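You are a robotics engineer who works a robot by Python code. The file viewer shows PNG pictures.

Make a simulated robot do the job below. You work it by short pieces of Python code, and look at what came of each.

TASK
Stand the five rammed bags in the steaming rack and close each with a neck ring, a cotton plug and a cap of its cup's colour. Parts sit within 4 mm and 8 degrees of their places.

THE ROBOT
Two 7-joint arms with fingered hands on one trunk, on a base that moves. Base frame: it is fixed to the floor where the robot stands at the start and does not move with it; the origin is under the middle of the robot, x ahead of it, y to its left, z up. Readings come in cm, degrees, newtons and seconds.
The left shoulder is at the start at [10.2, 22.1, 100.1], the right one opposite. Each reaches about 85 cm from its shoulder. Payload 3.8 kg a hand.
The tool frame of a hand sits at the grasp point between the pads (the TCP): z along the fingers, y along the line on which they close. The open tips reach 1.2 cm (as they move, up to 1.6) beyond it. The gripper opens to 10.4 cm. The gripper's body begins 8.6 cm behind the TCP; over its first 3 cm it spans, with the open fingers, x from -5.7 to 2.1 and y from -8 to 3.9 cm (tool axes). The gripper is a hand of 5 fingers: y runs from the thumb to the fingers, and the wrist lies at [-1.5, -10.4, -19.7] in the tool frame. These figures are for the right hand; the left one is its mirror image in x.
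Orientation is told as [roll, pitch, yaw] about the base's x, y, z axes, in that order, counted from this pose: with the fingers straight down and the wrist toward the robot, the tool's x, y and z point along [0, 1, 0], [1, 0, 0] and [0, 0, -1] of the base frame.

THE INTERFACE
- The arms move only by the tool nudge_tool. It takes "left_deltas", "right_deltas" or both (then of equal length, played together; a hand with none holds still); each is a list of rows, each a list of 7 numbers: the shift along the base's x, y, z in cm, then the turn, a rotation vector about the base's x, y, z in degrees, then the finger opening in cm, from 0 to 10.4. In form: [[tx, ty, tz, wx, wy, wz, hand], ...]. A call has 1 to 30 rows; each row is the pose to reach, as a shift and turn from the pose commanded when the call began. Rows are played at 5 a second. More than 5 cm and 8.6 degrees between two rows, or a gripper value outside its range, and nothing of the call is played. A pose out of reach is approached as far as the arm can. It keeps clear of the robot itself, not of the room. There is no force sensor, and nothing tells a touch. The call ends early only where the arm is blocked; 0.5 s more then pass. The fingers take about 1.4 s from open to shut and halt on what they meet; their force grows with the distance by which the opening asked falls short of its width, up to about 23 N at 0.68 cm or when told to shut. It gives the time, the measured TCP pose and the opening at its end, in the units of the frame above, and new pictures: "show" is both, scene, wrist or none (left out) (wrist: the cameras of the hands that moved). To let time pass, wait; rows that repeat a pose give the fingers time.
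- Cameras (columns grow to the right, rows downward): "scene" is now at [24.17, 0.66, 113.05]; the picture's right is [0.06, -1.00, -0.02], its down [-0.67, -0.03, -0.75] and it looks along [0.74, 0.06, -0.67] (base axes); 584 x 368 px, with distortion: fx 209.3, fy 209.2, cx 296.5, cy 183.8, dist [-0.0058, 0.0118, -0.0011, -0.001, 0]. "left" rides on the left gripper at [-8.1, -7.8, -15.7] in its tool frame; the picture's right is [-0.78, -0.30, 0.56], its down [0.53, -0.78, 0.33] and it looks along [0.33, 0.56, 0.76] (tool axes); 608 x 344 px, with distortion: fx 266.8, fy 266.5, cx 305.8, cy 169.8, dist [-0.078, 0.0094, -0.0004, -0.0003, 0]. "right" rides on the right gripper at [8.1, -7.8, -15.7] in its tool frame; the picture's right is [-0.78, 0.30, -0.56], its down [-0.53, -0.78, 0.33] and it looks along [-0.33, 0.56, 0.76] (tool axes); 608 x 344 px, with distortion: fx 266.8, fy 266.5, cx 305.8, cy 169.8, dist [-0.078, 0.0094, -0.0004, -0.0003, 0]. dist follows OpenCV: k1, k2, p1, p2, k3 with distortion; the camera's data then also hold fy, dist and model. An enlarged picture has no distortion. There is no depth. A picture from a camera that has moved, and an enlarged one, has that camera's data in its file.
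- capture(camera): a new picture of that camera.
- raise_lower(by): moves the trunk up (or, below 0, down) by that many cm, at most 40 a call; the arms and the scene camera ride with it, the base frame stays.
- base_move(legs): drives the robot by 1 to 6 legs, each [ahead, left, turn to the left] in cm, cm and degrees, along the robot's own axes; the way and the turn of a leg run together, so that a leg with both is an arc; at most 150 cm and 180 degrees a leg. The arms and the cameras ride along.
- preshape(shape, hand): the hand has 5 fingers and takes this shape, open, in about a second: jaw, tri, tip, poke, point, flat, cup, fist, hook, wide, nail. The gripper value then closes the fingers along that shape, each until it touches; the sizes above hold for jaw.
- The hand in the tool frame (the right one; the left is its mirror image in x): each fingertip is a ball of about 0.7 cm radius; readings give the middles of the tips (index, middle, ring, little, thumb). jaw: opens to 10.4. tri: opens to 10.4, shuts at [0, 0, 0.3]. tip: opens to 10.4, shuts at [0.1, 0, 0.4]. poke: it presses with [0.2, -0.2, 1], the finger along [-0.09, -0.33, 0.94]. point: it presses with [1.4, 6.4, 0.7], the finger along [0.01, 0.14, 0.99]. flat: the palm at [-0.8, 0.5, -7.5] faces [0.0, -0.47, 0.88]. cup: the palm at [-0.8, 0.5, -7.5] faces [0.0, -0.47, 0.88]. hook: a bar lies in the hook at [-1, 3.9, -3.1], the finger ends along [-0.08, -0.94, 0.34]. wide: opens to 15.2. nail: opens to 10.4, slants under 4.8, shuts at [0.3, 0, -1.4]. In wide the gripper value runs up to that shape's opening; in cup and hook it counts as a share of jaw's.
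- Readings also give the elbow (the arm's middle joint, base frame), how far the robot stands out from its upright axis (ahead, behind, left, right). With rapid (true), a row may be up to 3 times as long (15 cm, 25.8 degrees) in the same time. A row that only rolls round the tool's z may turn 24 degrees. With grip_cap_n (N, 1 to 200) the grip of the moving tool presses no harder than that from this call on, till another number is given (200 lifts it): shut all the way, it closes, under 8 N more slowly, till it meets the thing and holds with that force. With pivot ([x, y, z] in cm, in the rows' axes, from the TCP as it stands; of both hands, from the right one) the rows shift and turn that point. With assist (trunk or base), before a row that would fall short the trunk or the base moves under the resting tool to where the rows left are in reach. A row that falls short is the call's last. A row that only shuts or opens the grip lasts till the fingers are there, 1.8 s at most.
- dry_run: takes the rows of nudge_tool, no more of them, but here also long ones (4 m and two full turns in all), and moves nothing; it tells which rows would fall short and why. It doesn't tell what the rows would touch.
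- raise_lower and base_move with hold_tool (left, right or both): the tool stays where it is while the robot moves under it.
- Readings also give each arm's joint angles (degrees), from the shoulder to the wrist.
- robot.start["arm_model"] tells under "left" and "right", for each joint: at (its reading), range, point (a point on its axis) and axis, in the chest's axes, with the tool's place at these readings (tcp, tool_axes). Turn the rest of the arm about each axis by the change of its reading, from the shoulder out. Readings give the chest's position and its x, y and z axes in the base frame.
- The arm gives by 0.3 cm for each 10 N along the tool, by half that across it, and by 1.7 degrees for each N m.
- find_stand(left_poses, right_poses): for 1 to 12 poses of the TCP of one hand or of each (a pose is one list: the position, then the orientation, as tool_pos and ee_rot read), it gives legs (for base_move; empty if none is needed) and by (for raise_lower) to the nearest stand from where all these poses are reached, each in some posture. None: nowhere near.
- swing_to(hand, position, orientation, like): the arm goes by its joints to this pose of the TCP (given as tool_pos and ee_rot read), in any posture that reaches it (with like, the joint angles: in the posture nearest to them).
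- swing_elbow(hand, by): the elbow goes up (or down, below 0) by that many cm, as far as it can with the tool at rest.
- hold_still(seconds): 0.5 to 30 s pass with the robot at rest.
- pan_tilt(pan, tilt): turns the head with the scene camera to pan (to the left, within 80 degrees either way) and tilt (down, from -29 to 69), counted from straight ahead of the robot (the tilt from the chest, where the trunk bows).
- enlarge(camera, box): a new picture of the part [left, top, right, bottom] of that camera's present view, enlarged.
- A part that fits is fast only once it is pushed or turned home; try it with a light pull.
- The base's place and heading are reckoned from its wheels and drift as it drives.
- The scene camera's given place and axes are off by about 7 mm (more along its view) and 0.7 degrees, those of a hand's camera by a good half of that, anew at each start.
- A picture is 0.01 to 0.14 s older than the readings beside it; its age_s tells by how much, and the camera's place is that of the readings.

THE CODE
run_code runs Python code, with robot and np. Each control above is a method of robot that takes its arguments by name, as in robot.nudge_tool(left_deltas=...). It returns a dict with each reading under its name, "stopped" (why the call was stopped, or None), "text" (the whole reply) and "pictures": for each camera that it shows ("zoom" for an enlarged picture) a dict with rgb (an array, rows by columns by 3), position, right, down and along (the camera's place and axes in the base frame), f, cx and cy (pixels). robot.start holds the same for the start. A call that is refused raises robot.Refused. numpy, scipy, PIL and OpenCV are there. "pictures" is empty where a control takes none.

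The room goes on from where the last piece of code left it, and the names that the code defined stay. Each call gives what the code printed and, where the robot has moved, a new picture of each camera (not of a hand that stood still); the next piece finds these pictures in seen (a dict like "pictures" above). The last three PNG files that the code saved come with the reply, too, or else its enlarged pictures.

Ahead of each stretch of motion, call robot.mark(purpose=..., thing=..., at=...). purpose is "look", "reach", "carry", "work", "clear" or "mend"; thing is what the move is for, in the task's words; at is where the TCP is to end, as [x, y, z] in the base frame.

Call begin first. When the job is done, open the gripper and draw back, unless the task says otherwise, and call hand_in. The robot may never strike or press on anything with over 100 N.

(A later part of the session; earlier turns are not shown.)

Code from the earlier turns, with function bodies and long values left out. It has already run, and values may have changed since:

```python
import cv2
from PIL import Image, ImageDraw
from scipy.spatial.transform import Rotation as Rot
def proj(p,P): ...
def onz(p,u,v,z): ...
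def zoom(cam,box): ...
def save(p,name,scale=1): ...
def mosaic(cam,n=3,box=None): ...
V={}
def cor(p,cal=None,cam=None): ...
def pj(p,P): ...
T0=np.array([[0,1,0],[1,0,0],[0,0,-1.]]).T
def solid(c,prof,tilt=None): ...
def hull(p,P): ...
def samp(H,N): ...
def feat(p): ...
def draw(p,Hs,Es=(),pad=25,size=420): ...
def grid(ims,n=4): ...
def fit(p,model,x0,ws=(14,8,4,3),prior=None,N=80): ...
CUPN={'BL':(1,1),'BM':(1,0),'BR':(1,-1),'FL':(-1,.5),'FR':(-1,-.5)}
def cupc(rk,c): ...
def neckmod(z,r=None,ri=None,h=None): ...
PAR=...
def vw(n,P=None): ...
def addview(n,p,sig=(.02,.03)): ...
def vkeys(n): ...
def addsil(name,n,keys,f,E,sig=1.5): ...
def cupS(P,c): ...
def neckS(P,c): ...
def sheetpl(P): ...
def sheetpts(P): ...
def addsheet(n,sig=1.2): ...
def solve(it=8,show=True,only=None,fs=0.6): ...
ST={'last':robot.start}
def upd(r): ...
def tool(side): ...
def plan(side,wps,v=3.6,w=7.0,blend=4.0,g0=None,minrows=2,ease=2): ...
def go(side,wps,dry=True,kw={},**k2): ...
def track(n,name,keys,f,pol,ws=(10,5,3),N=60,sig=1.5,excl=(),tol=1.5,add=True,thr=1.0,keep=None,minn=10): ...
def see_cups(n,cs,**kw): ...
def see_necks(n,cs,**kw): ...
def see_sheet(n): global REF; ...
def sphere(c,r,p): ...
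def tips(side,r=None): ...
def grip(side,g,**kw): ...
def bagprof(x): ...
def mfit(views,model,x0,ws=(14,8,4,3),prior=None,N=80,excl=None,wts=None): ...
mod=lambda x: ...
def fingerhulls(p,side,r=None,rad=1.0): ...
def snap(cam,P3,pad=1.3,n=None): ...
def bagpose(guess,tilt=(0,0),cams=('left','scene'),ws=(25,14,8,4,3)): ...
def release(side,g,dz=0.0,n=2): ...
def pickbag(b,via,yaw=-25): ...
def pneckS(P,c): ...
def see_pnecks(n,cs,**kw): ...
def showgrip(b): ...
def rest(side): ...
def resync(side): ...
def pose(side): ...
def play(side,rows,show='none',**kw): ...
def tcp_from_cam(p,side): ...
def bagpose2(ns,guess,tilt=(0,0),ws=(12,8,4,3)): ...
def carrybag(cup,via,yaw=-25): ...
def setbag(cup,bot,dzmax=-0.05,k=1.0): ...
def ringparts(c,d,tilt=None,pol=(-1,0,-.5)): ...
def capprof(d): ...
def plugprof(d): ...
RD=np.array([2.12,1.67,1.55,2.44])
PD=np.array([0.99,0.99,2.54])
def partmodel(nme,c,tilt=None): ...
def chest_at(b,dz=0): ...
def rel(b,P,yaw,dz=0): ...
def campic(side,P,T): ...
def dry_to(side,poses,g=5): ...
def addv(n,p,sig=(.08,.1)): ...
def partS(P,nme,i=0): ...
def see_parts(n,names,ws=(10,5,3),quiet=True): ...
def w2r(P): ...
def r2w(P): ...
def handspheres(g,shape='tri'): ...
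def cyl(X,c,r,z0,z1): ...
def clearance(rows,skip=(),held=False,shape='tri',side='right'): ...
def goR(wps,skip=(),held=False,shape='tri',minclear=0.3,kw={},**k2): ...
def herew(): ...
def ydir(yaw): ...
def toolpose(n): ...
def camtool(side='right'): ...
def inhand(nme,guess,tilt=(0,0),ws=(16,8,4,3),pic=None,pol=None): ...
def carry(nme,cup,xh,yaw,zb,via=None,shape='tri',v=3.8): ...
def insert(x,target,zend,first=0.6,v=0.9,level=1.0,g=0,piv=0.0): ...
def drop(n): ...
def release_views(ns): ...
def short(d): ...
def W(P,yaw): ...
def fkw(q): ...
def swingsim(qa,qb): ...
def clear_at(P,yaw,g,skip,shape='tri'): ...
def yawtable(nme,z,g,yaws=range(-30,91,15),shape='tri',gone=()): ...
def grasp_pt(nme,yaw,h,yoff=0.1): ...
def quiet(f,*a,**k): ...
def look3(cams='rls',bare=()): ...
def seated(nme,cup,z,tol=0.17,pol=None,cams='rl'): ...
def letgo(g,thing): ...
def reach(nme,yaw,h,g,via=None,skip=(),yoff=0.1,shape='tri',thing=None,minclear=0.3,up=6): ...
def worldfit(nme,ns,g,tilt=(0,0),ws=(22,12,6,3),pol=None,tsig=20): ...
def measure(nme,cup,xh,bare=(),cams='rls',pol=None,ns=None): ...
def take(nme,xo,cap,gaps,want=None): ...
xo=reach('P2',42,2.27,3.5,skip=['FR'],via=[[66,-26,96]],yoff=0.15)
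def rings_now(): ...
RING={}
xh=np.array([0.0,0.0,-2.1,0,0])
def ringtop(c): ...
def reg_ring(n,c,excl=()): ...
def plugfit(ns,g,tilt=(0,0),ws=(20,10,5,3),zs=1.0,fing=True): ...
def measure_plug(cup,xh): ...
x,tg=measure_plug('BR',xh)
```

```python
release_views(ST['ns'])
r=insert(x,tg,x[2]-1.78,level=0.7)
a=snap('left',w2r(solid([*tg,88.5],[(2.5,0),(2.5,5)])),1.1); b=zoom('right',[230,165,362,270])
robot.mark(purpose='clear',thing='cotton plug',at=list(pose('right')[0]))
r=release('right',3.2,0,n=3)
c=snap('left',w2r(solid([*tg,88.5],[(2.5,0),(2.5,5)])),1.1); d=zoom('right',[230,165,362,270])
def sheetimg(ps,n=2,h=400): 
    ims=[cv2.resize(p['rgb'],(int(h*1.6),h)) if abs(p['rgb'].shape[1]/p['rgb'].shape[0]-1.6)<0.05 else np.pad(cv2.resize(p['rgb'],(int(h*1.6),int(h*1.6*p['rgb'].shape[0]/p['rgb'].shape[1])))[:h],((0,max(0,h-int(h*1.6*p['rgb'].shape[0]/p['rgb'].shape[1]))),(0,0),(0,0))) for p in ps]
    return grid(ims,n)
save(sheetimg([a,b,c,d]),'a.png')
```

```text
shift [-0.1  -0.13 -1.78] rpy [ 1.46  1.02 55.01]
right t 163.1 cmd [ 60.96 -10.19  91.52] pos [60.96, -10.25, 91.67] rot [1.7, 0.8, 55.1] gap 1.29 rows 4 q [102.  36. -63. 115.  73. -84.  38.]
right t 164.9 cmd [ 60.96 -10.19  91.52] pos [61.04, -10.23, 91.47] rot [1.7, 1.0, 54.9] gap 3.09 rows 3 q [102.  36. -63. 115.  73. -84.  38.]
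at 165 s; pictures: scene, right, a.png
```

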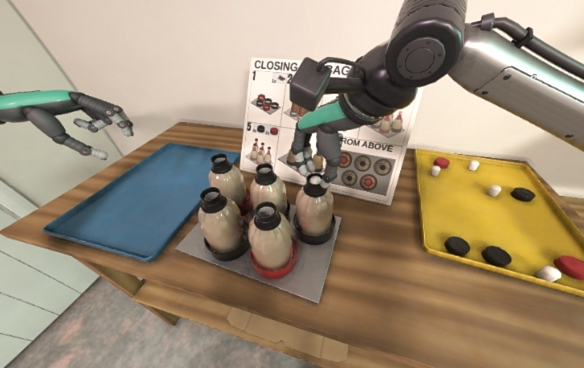

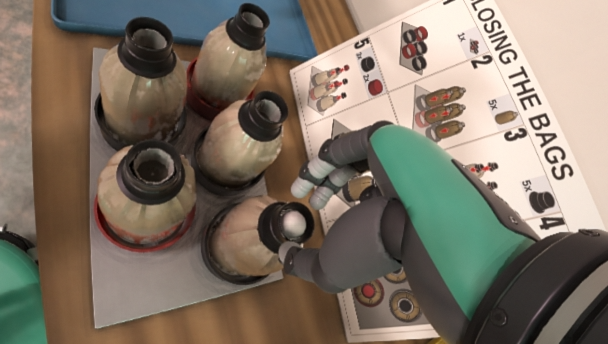

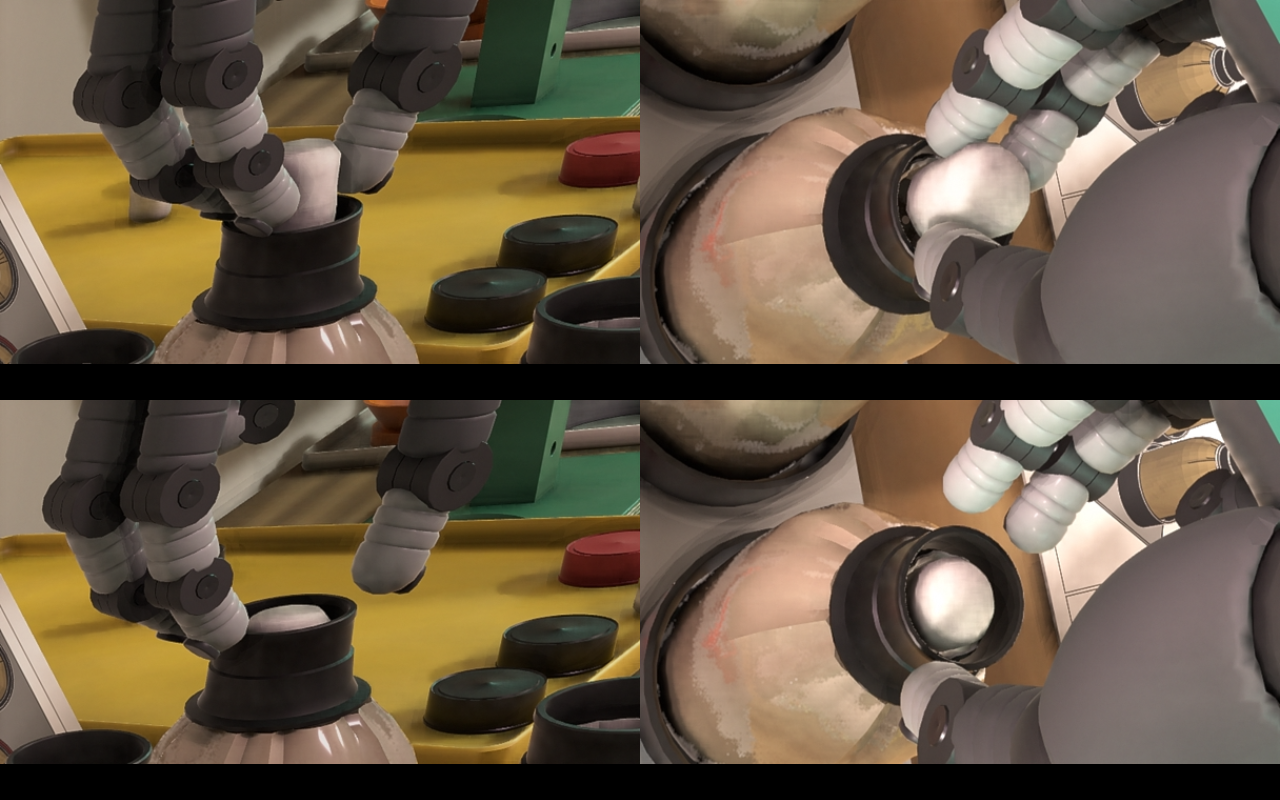

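```python
xo=reach('P3',25,2.2,3.5,skip=['BR'],via=[[68,-27,96]],yoff=0.15)
```

```text
clear [('K3', 3.7), ('BM', 4.4), ('P5', 5.5), ('FR', 6.8)]
right t 169.3 cmd [ 85.17 -48.33  78.46] pos [85.3, -48.31, 78.49] rot [0.0, -0.2, 25.1] gap 3.34 rows 17 q [ 79.  74. -57.  87.  81. -57.   2.]
in hand: bottom [ 0.15 -0.06 -2.21] tilt [-0.1  -0.08] err 0.37
at 169 s; pictures: scene, right, a.png
```

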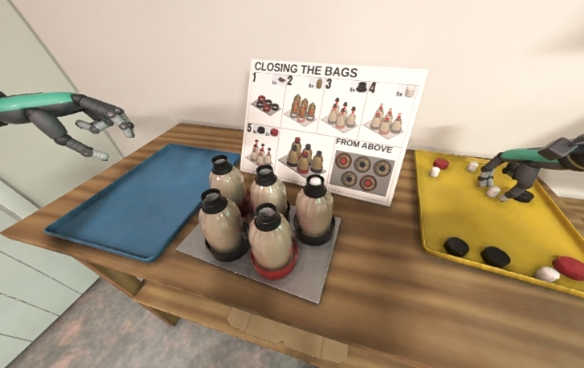

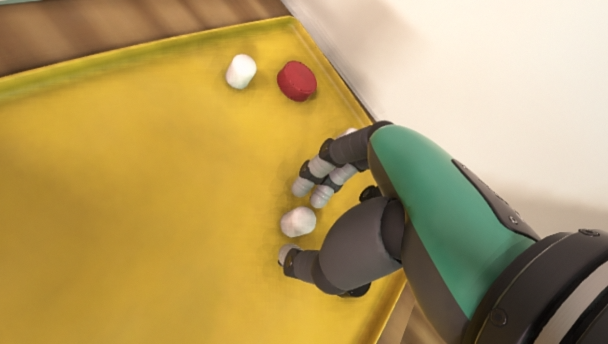

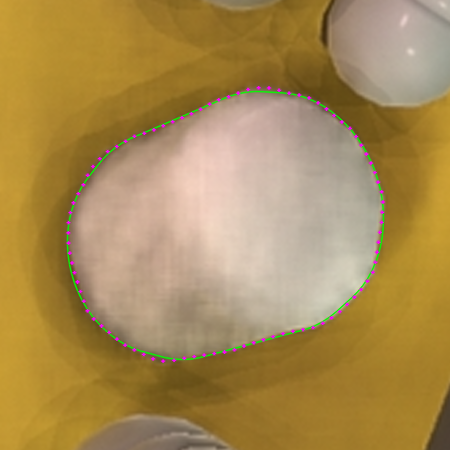

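```python
def check_plugs(cs,ns=None):
    own=ns is None; ns=ns or look3('ls'); ims=[]; vs=[vw(n) for n in ns]
    for c in cs:
        x,im,e=mfit(vs,lambda x:ringparts(x[:3],RD,x[3:],pol=(-1,0,0)),[*RING[c][:3],0,0],ws=(10,6,3),prior=[1,1,1,10,10],N=70); RING[c]=x
        best=None
        for z0 in(87.4,87.7,88.0):
            def mod(y): return [(solid(y[:3],plugprof(PD)),dict(pol=(1,0,0),thr=2.0,keep=lambda q,nn:nn[1]<0.15),[])]
            y,im2,e2=mfit(vs,mod,[*x[:2],z0],ws=(8,5,3),prior=[.3,.3,1],N=110)
            if best is None or e2<best[2]: best=(y,im2,e2)
        y,im2,e2=best; print(c,'ring',x,'vs cup',x[:2]-cupc(PAR['rack'],c)[:2],'| plug bottom',y,'top under rim',round(x[2]+2.44-y[2]-PD[2],2),round(e2,2))
        ims+=[cv2.resize(i,(380,380)) for i in im2]
    save(grid(ims[0::2]+ims[1::2],max(len(cs),2)),'a.png')
    if own: release_views(ns)
check_plugs(['BR'])
```

```text
{'l33': (120, [0.13, 0.11, -0.1, 0.03, -0.06, 0.07]), 's33': (146, [0.01, 0.01, -0.02, 0.01, 0.01, 0.01])}
BR ring [61.12 -9.79 87.86 -0.94 -0.81] vs cup [0.09 0.18] | plug bottom [61.1  -9.83 87.81] top under rim -0.05 0.51
at 169 s; pictures: a.png
```

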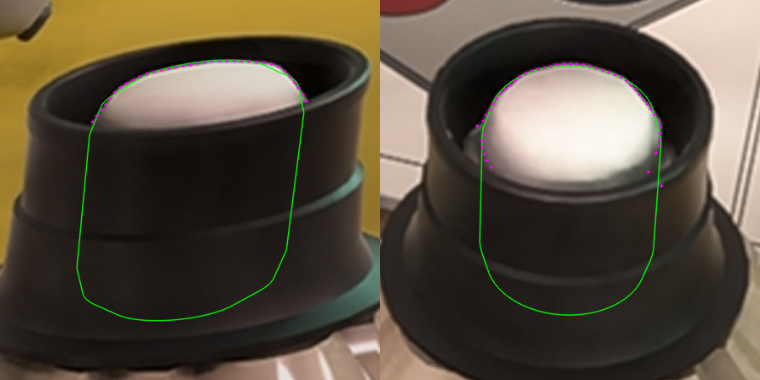

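```python
ims=[]
for n,c in (('r4','FR'),('r4','FL'),('l10','FR'),('l10','FL')):
    p=vw(n); cc=PAR['n'+c]; ims.append(draw(p,[hull(p,solid([cc[0],cc[1],87.85],[(r_,0)])) for r_ in(0.1,1.12)]+[hull(p,solid(cc,[(1.15,0)]))],size=400,pad=12))
save(grid(ims,4),'a.png')
xh=take('P3',xo,5,(0.8,2.2))
xh=np.array([0.1,-0.08,-2.2,0,0])
r=carry('P3','BM',xh,58,91.2,via=[[68,-27,96.5]])
```

```text
right t 170.6 cmd [ 85.17 -48.33  78.46] pos [85.3, -48.3, 78.48] rot [0.0, -0.2, 25.1] gap 1.17 rows 1 q [ 79.  74. -57.  87.  81. -57.   2.]
[[0.92, 1.3, 0.45], [-0.85, 1.42, 0.37], [0.09, -1.42, 0.39]]
in hand: bottom [ 0.44 -0.34 -3.01] tilt [7.09 1.76] err 0.33
clear [('K3', 2.2), ('BR', 3.0), ('FR', 5.5), ('BL', 5.5)]
right t 175.4 cmd [60.81 -0.39 93.4 ] pos [60.76, -0.46, 93.52] rot [0.3, 0.0, 57.9] gap 1.18 rows 20 q [107.  17. -67.  98.  69. -83.  37.]
at 175 s; pictures: scene, right, a.png, b.png
```

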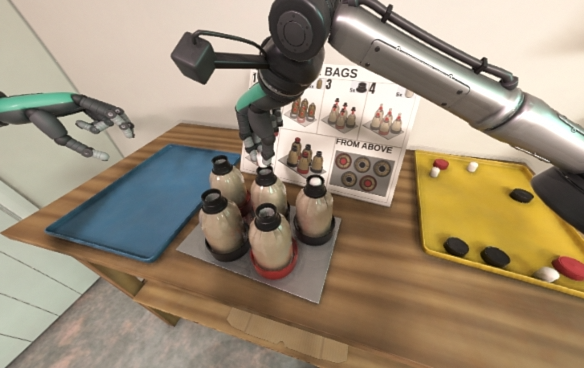

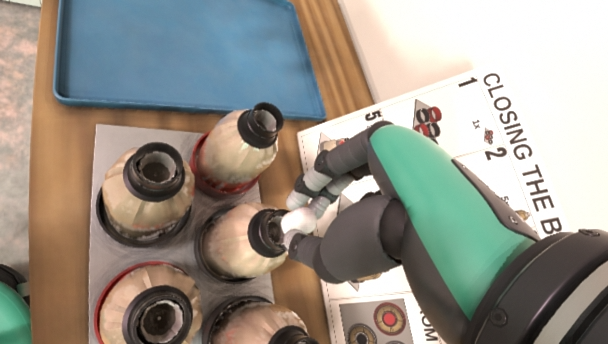

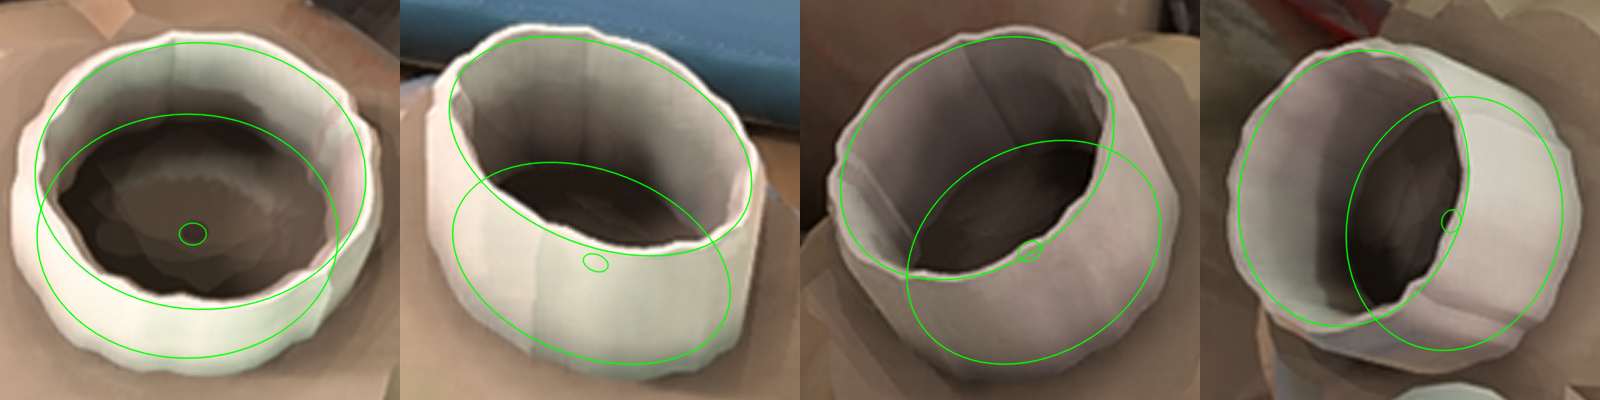

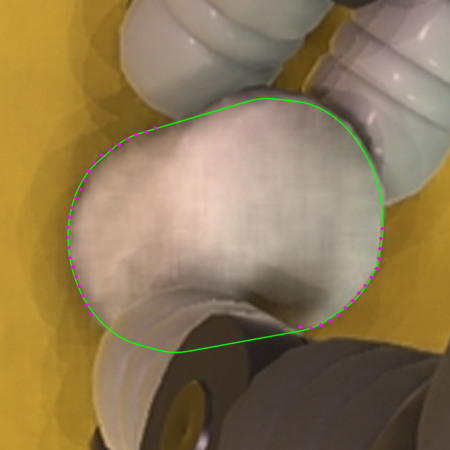

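```python
x,tg=measure_plug('BM',xh)
```

```text
{'r34': (27, [0.04, 0.03, 0.01, 0.01, -0.02, -0.0]), 'l34': (107, [0.11, 0.1, -0.14, 0.0, -0.06, 0.04]), 's34': (121, [-0.0, 0.0, -0.04, 0.01, 0.01, 0.01])}
tool [60.71 -0.02 93.5 ] cmd [60.72 -0.12 93.4 ]
plug bottom [60.93 -0.02 91.25] tilt [-2.49 -0.26] err 0.56
target [60.87 -0.05] miss [-0.06 -0.04] in hand [ 0.12 -0.2  -2.25]
at 175 s; pictures: a.png
```

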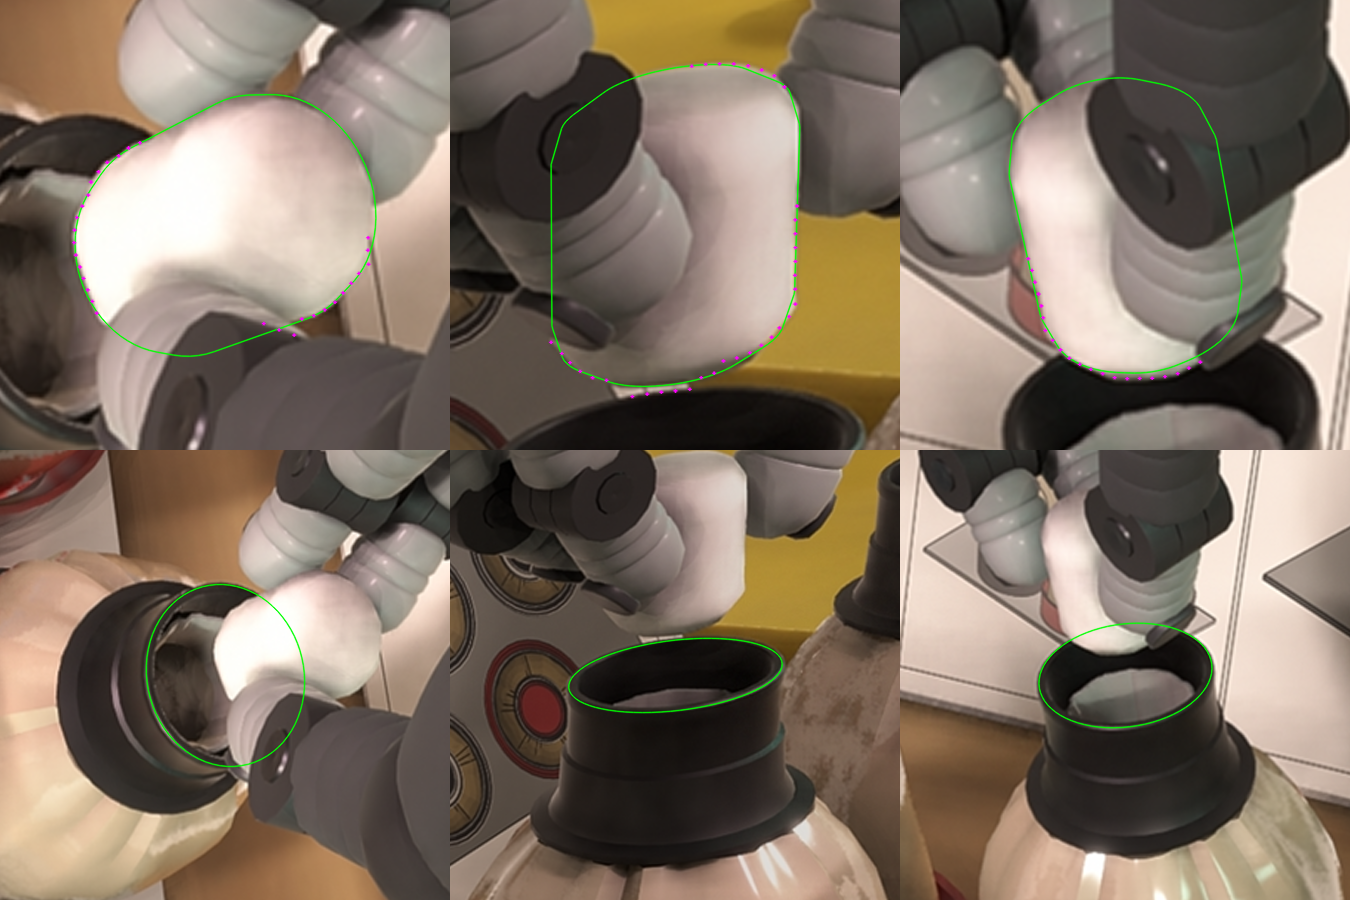

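```python
def dropplug(x,tg,cup):
    zt=toolpose(ST['ns'][0])[0][2]; release_views(ST['ns'])
    r=insert(x,tg,x[2]-(zt-91.62),level=0.6)
    robot.mark(purpose='clear',thing='cotton plug',at=list(pose('right')[0]+[0,0,5]))
    r=release('right',3.3,0,n=3)
    c=snap('left',w2r(solid([*tg,88.5],[(2.5,0),(2.5,5)])),1.1); d=zoom('right',[230,165,362,270])
    save(sheetimg([c,d]),'b.png')
dropplug(x,tg,'BM')
```

```text
shift [-0.05 -0.09 -1.89] rpy [ 0.91 -1.19 57.99]
right t 176.5 cmd [60.76 -0.48 91.51] pos [60.62, -0.49, 91.65] rot [0.8, -1.3, 57.8] gap 1.21 rows 4 q [104.  19. -68. 101.  66. -81.  38.]
right t 178.3 cmd [60.76 -0.48 91.51] pos [60.67, -0.5, 91.51] rot [0.9, -1.2, 57.8] gap 3.22 rows 3 q [104.  19. -68. 101.  66. -81.  38.]
at 178 s; pictures: scene, right, b.png
```

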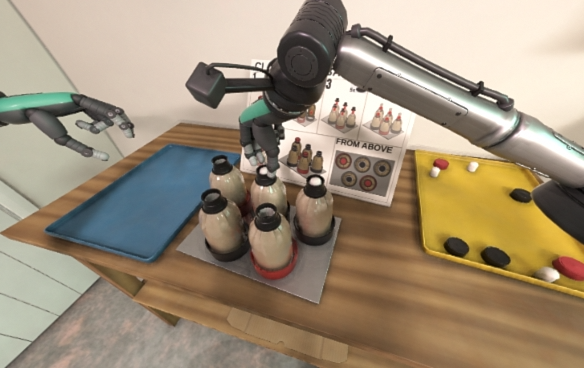

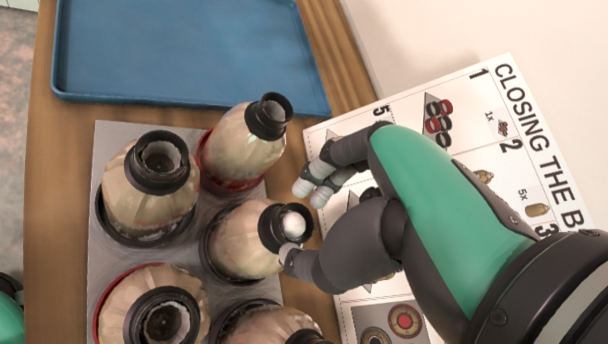

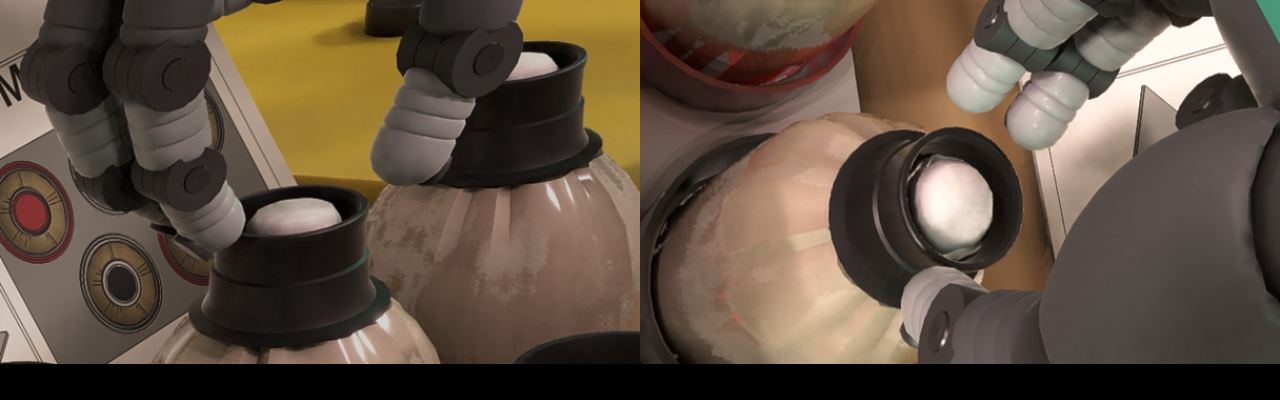

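```python
def fetchplug(nme,yaw,cup,cyaw,prev,via=[[68,-27,96.5]],minclear=0.3):
    xo=reach(nme,yaw,2.2,3.5,skip=[prev],via=via,yoff=0.15,minclear=minclear)
    assert np.linalg.norm(xo[:3]-[0.15,0,-2.2])<0.5
    e=xo[:3]-[0.15,0,-2.2]
    want=[0.15,0,-2.2] if np.abs(e).max()>0.14 else None
    take(nme,xo,5,(0.8,2.2),want=want)
    xh=np.array([0.1,-0.12,-2.2,0,0])
    carry(nme,cup,xh,cyaw,91.2,via=via); return xh
xh=fetchplug('P4',50,'BL',60,'BM')
```

```text
clear [('D2', 2.5), ('sheet', 2.8), ('BR', 4.0), ('FR', 4.1)]
right t 182.5 cmd [ 89.36 -36.2   78.46] pos [89.38, -36.2, 78.36] rot [-0.1, 0.2, 49.9] gap 3.25 rows 19 q [ 86.  49. -54.  65.  84. -66. -26.]
in hand: bottom [ 0.14 -0.01 -2.11] tilt [-0.15 -0.43] err 0.36
right t 183.8 cmd [ 89.36 -36.2   78.46] pos [89.35, -36.22, 78.38] rot [-0.1, 0.1, 49.7] gap 0.9 rows 1 q [ 86.  50. -54.  66.  84. -66. -26.]
[[0.89, 0.92, 0.5], [-0.92, 1.39, 0.31], [-0.02, -1.45, 0.2]]
in hand: bottom [-0.11 -0.12 -1.69] tilt [-1.03 -5.48] err 0.28
clear [('D2', 2.0), ('BM', 3.0), ('sheet', 3.2), ('BR', 3.2)]
right t 188.7 cmd [60.88  9.72 93.4 ] pos [60.91, 9.77, 93.46] rot [0.1, 0.1, 59.8] gap 0.91 rows 22 q [112.  -2. -71.  74.  68. -78.  31.]
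at 189 s; pictures: scene, right, a.png, b.png
```

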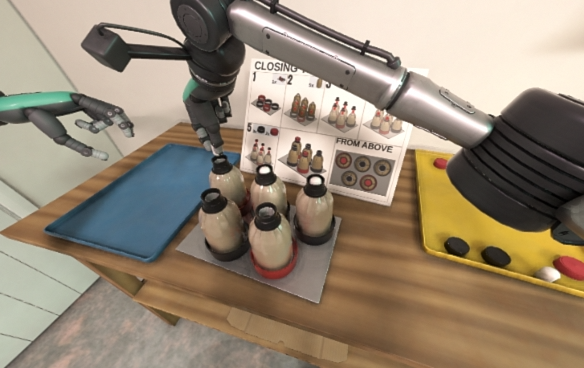

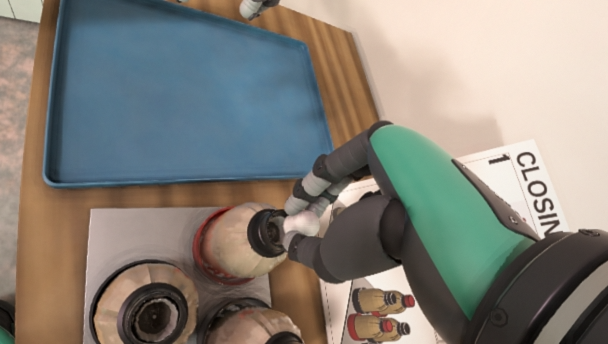

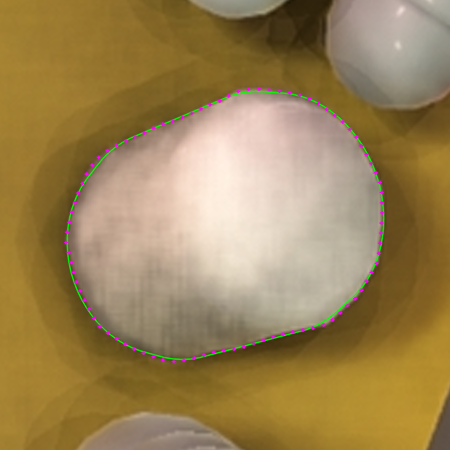

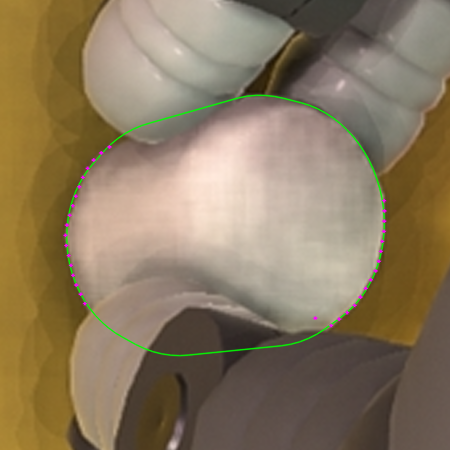

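```python
x,tg=measure_plug('BL',xh)
```

```text
{'r35': (19, [0.03, 0.06, -0.01, 0.05, -0.03, 0.0]), 'l35': (65, [0.11, 0.12, -0.09, 0.06, -0.08, 0.07]), 's35': (111, [-0.0, 0.01, -0.01, 0.02, 0.0, 0.01])}
tool [60.73 10.09 93.59] cmd [60.69  9.99 93.4 ]
plug bottom [61.08  9.99 91.34] tilt [2.75 1.88] err 0.87
target [60.88 10.05] miss [-0.21  0.06] in hand [ 0.09 -0.36 -2.24]
at 189 s; pictures: a.png
```

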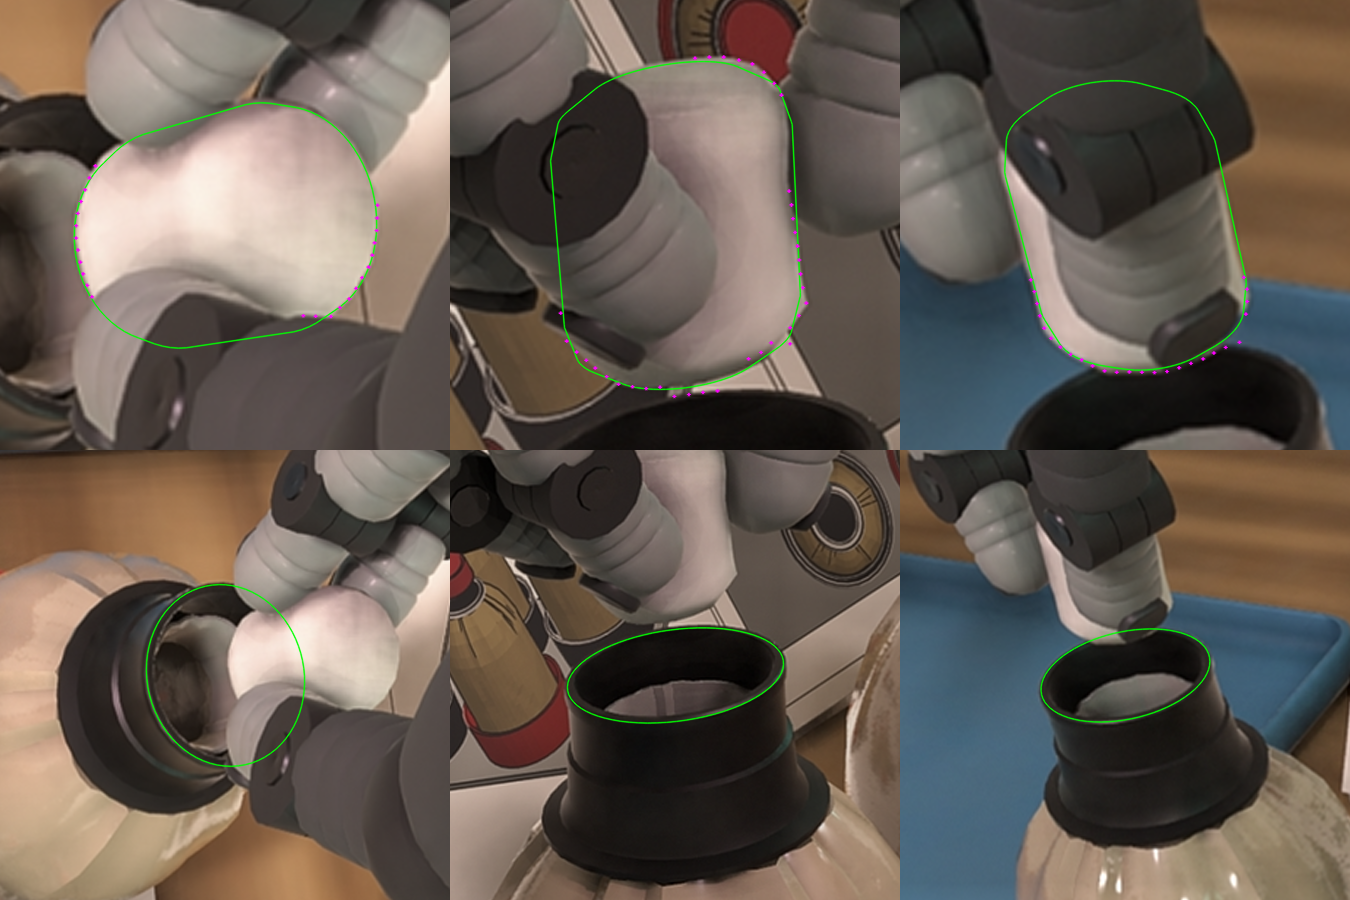

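```python
def dropplug(x,tg,cup,ztcp=91.7):
    zt=toolpose(ST['ns'][0])[0][2]; release_views(ST['ns'])
    r=insert(x,tg,x[2]-(zt-ztcp),level=0.6)
    robot.mark(purpose='clear',thing='cotton plug',at=list(pose('right')[0]+[0,0,5]))
    r=release('right',3.3,0,n=3)
    c=snap('left',w2r(solid([*tg,88.5],[(2.5,0),(2.5,5)])),1.1); d=zoom('right',[230,165,362,270])
    save(sheetimg([c,d]),'b.png')
dropplug(x,tg,'BL')
```

```text
shift [-0.25  0.13 -1.9 ] rpy [-1.79  0.88 59.99]
right t 190.0 cmd [60.63  9.85 91.5 ] pos [60.68, 9.93, 91.72] rot [-1.6, 0.6, 59.9] gap 0.86 rows 4 q [113.  -1. -76.  75.  69. -75.  33.]
right t 192.3 cmd [60.63  9.85 91.5 ] pos [60.57, 9.92, 91.57] rot [-1.6, 0.7, 59.9] gap 3.59 rows 3 q [112.  -1. -76.  75.  69. -75.  33.]
at 192 s; pictures: scene, right, b.png
```

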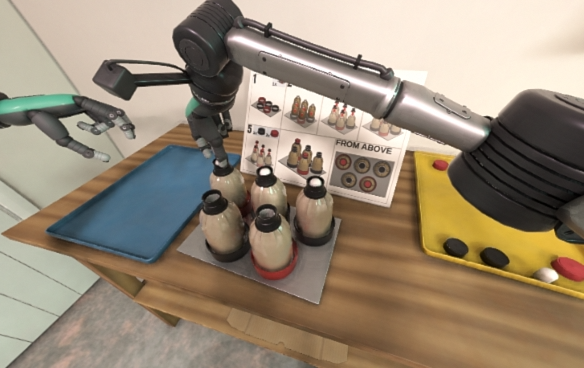

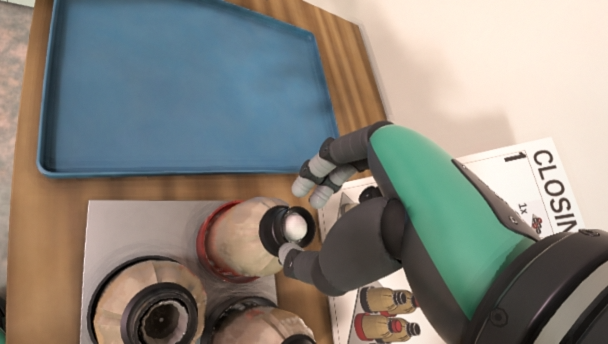

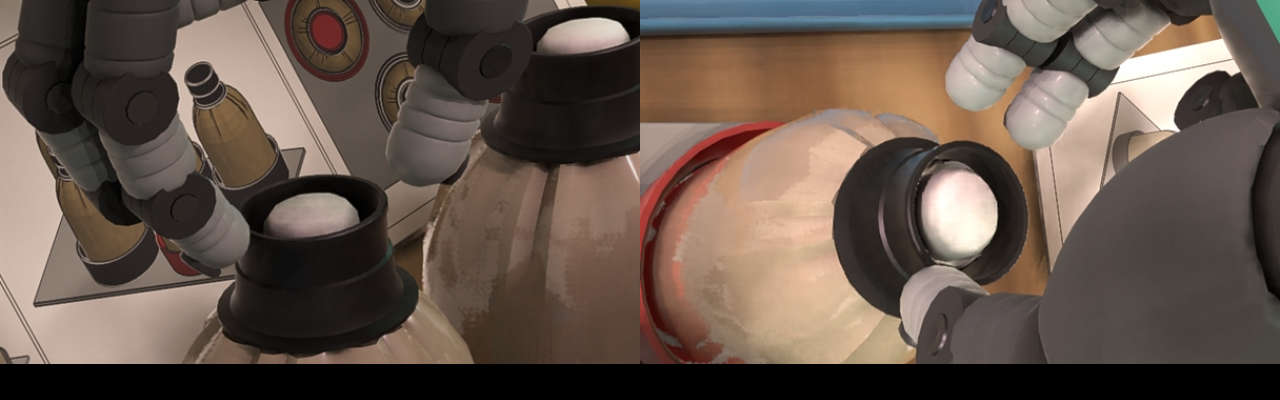

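```python
xh=fetchplug('P5',15,'FL',65,'BL')
```

```text
clear [('wall', 3.9), ('D2', 4.0), ('FL', 4.2), ('BM', 4.6)]
right t 197.3 cmd [ 95.27 -46.19  78.46] pos [95.2, -46.29, 78.4] rot [-0.1, 0.1, 14.9] gap 3.62 rows 23 q [ 94.  52. -67.  56.  74. -57.   4.]
in hand: bottom [ 0.26 -0.03 -2.22] tilt [-0.51 -0.73] err 0.32
right t 198.8 cmd [ 95.27 -46.19  78.46] pos [95.18, -46.27, 78.41] rot [-0.1, 0.1, 14.9] gap 1.35 rows 1 q [ 94.  52. -67.  56.  74. -57.   4.]
[[0.91, 1.4, 0.41], [-0.82, 1.16, 0.46], [-0.05, -1.56, 0.22]]
in hand: bottom [ 0.05  0.01 -2.21] tilt [-6.42 -1.07] err 0.33
clear [('BR', 3.0), ('FR', 3.4), ('D2', 3.5), ('wall', 3.9)]
right t 204.1 cmd [51.9   4.84 93.4 ] pos [51.87, 5.05, 93.43] rot [0.0, -0.1, 64.9] gap 0.0 rows 24 q [114.   8. -73. 100.  72. -79.  44.]
at 204 s; pictures: scene, right, a.png, b.png
```

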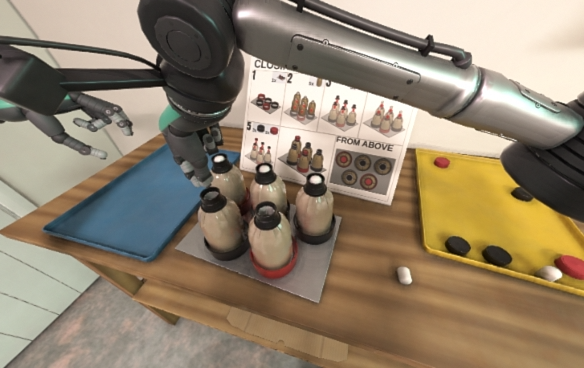

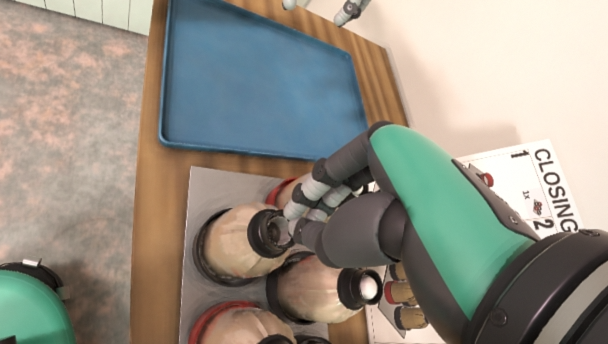

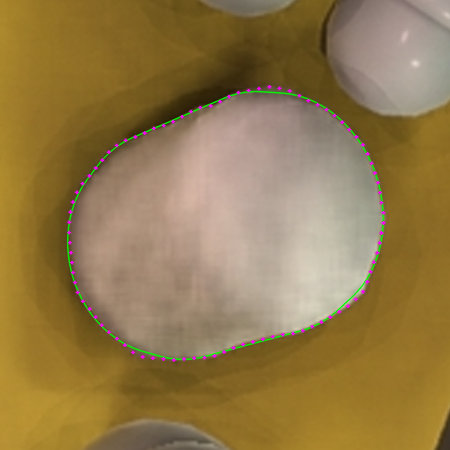

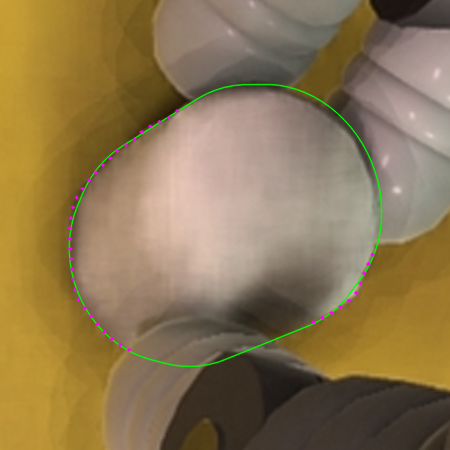

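```python
x,tg=measure_plug('FL',xh)
```

```text
{'r36': (0, [0.0, 0.0, 0.0, 0.0, 0.0, 0.0]), 'l36': (120, [0.13, 0.12, -0.11, 0.03, -0.06, 0.06]), 's36': (117, [-0.0, 0.01, -0.02, 0.01, 0.0, 0.01])}
tool [51.77  5.16 93.38] cmd [51.76  5.02 93.4 ]
plug bottom [52.08  5.3  91.55] tilt [-11.18  -0.68] err 0.78
target [51.91  5.09] miss [-0.17 -0.21] in hand [ 0.25 -0.22 -1.84]
at 204 s; pictures: a.png
```

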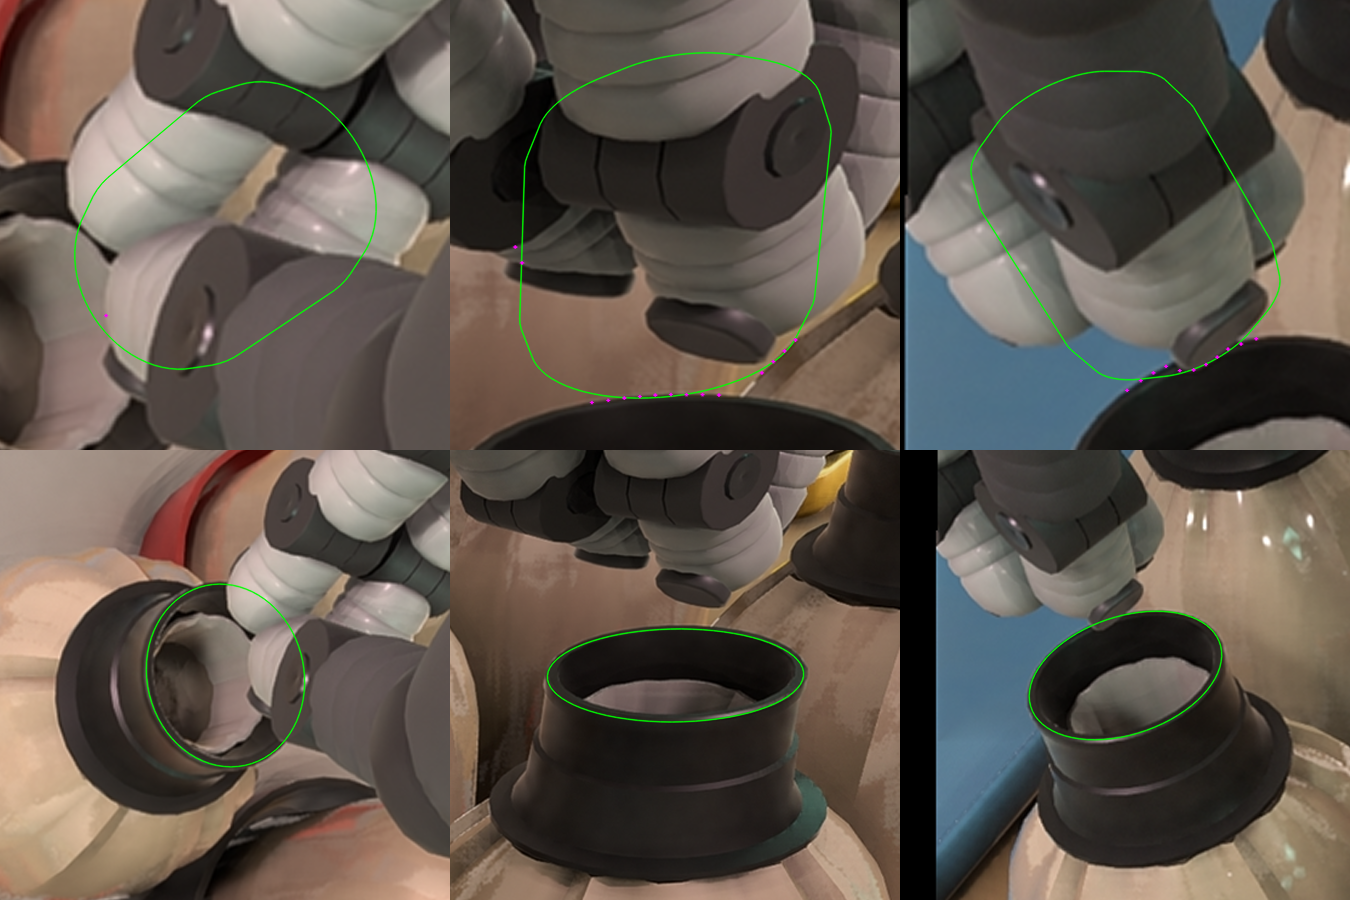

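```python
release_views(ST['ns'])
addv('sA',mosaic('scene',6,[330,140,584,310])); V['sA']['_']=0
PAR['v_sA']=np.array([0,0.01,-0.02,0.01,0,0.01])
p=vw('sA'); g=onz(cor(seen['scene'],cam='scene'),404,274,77.1); g=r2w(g); print(g)
def lying(x): # centre, heading of the axis toward its end A
    R=Rot.from_euler('z',x[3],degrees=True)*Rot.from_euler('y',90,degrees=True)
    return R.apply(solid([0,0,-PD[2]/2],plugprof(PD)))+x[:3]
best=None
for h in range(0,180,30):
    x,im,e=mfit([p],lambda x:[(lying(x),dict(pol=(0.6,-.3,-1)),[])],[*g,h],prior=[1,1,.03,90],ws=(20,10,5,3),N=60)
    if best is None or e<best[2]: best=(x,im,e)
XL,im,e=best; print(XL,e)
for nme in('K1','K2','K3','D1','D2','P1'):
    y,i2,e=mfit([p],lambda x:partmodel(nme,[x[0],x[1],PAR['zt'][0]]),PAR[nme],prior=[2,2],ws=(14,8,4,3),N=40); print(nme,y-PAR[nme],round(e,2))
def crop(p,P,size=450,half=1.9):
    return draw(p,[(pj(p,np.array(P)+half*np.array([p['right'],-p['right'],p['down'],-p['down']])),)],size=size,pad=0) if False else cv2.warpAffine(p['rgb'],(lambda c,s:np.array([[s,0,size/2-s*c[0]],[0,s,size/2-s*c[1]]]))(pj(p,P)[0],size/2/(half*p['f']/((np.array(P)-p['position'])@p['along']))),(size,size),flags=cv2.INTER_CUBIC)
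ims=[im[0],crop(p,XL[:3])]
for n,nme in (('l4','P4'),('l12','P2'),('l12','P3'),('l13','P2'),('l13','P3'),('s10','P5'),('s10','P2'),('s10','P4')): ims.append(crop(vw(n),[*PAR[nme],77.55]))
save(grid(ims,5),'a.png',0.85)
z=robot.capture(camera='left')['pictures']['left']; print(proj(z,w2r(XL[:3]))); save(z,'b.png',2)
```

```text
[ 56.56 -27.78  77.1 ]
[ 56.33 -27.8   77.1   11.66] 0.46562737470151205
K1 [ 0.03 -0.02] 0.38
K2 [ 0.03 -0.02] 0.4
K3 [ 0. -0.] 0.24
D1 [ 0.01 -0.01] 0.39
D2 [-0.01  0.  ] 0.16
P1 [-0.  0.] 0.5
[[564.54 108.41]]
at 204 s; pictures: a.png, b.png
```

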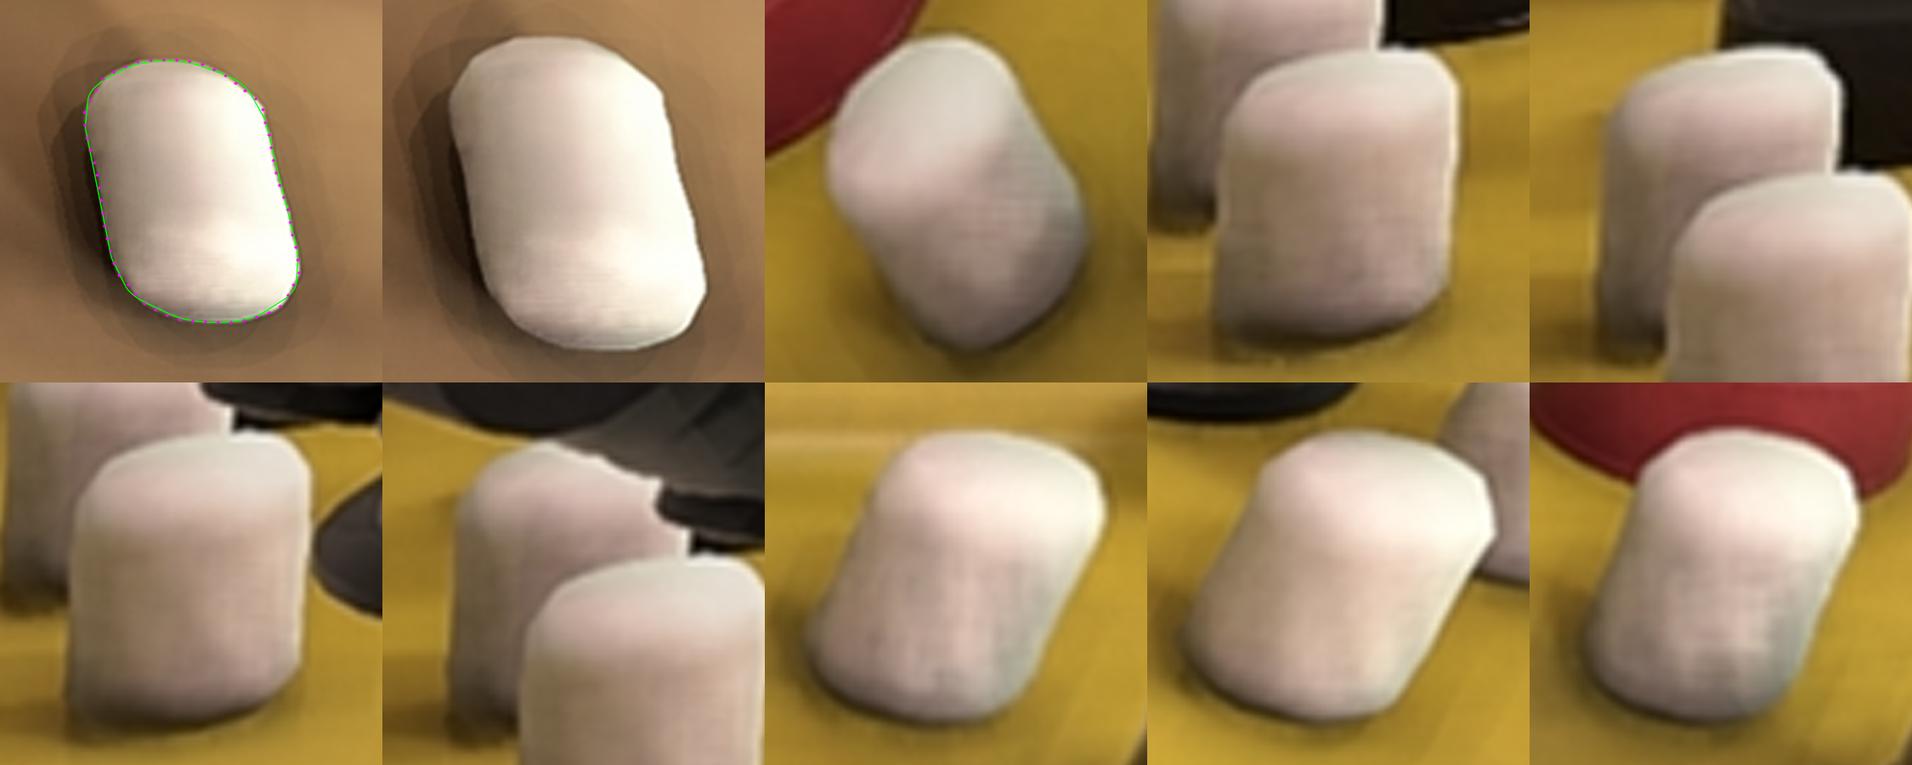

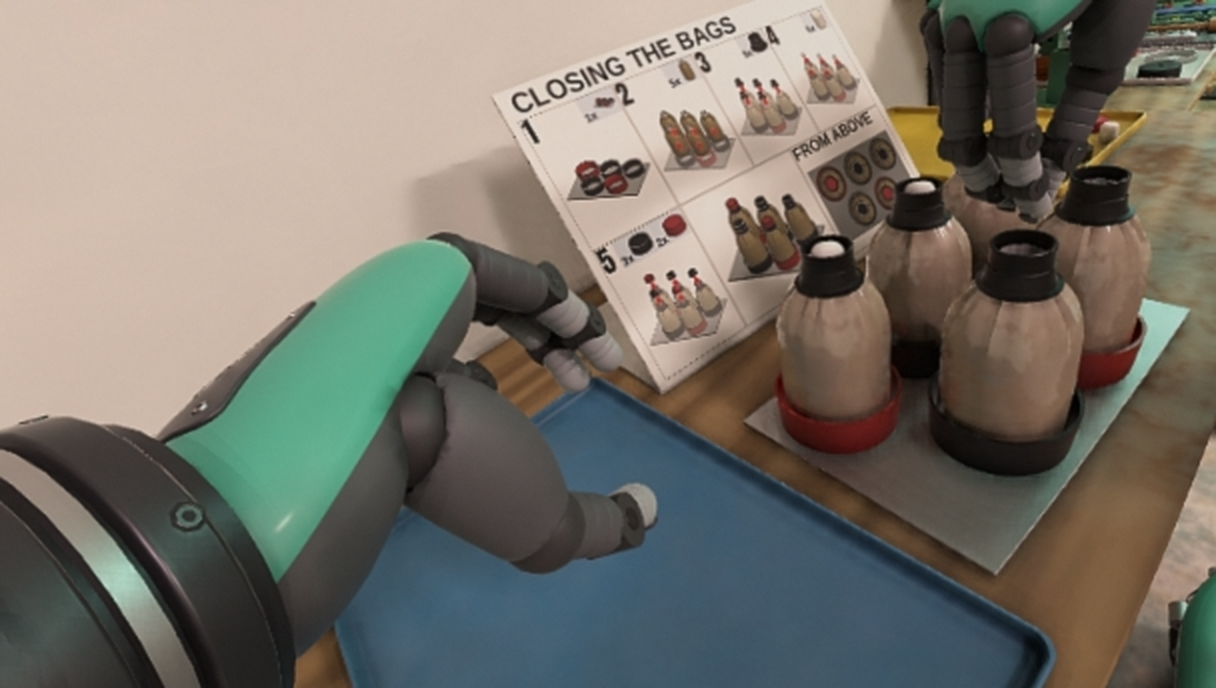

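```python
def pprof(d): return [(d[0],0),(d[2],d[1]),(d[3],d[6]-d[4]),(d[5],d[6])]
D0=[0.7,0.3,1.0,1.0,0.3,0.7,2.53]
ims=[]
for nme,vs in (('P4',['s10','s12','r1','r2','r3','l4']),('P2',['s10','s12','r1','r2','l12','l13']),('P5',['s10','s12','r1','r2']),('P3',['s12','r1','r2'])):
    x,im,e=mfit([vw(n) for n in vs],lambda x:[(solid([x[0],x[1],PAR['zt'][0]],pprof(x[2:])),dict(pol=(0.2,0,-1)),[])],[*PAR[nme],*D0],prior=[1,1]+[.2]*7,ws=(5,3,3),N=70); print(nme,x[2:],round(e,2))
def lyingp(x,d):
    R=Rot.from_euler('z',x[3],degrees=True)*Rot.from_euler('y',90,degrees=True)
    return R.apply(solid([0,0,-d[6]/2],pprof(d)))+x[:3]
x,im,e=mfit([vw('sA')],lambda x:[(lyingp(x[:4],x[4:]),dict(pol=(0.6,-.3,-1)),[])],[*XL,*D0],prior=[1,1,.03,20]+[.2]*6+[.02],ws=(5,3,3),N=90); print('lying (first = near end)',x,e)
import glob; fs=sorted(glob.glob('*_zoom.png')); print(len(fs),fs[-3:]); i=Image.open(fs[-1]); print(i.info)
z=zoom('scene',[396,96,422,113]); print(z['f'])
```

```text
P4 [0.71 0.28 0.98 0.99 0.32 0.78 2.44] 0.17
P2 [0.73 0.24 0.98 0.99 0.31 0.81 2.4 ] 0.16
P5 [0.69 0.27 0.98 0.99 0.31 0.8  2.42] 0.13
P3 [0.71 0.28 0.99 0.99 0.32 0.8  2.43] 0.1
lying (first = near end) [ 56.34 -27.8   77.1   11.63   0.8    0.31   0.98   0.98   0.32   0.74   2.43] 0.1541021277504342
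0 []
Traceback (most recent call last):
  File "code89", line 11, in <module>
    import glob; fs=sorted(glob.glob('*_zoom.png')); print(len(fs),fs[-3:]); i=Image.open(fs[-1]); print(i.info)
                                                                                          ~~^^^^
IndexError: list index out of range
at 204 s; pictures: none, as the robot has not moved
```

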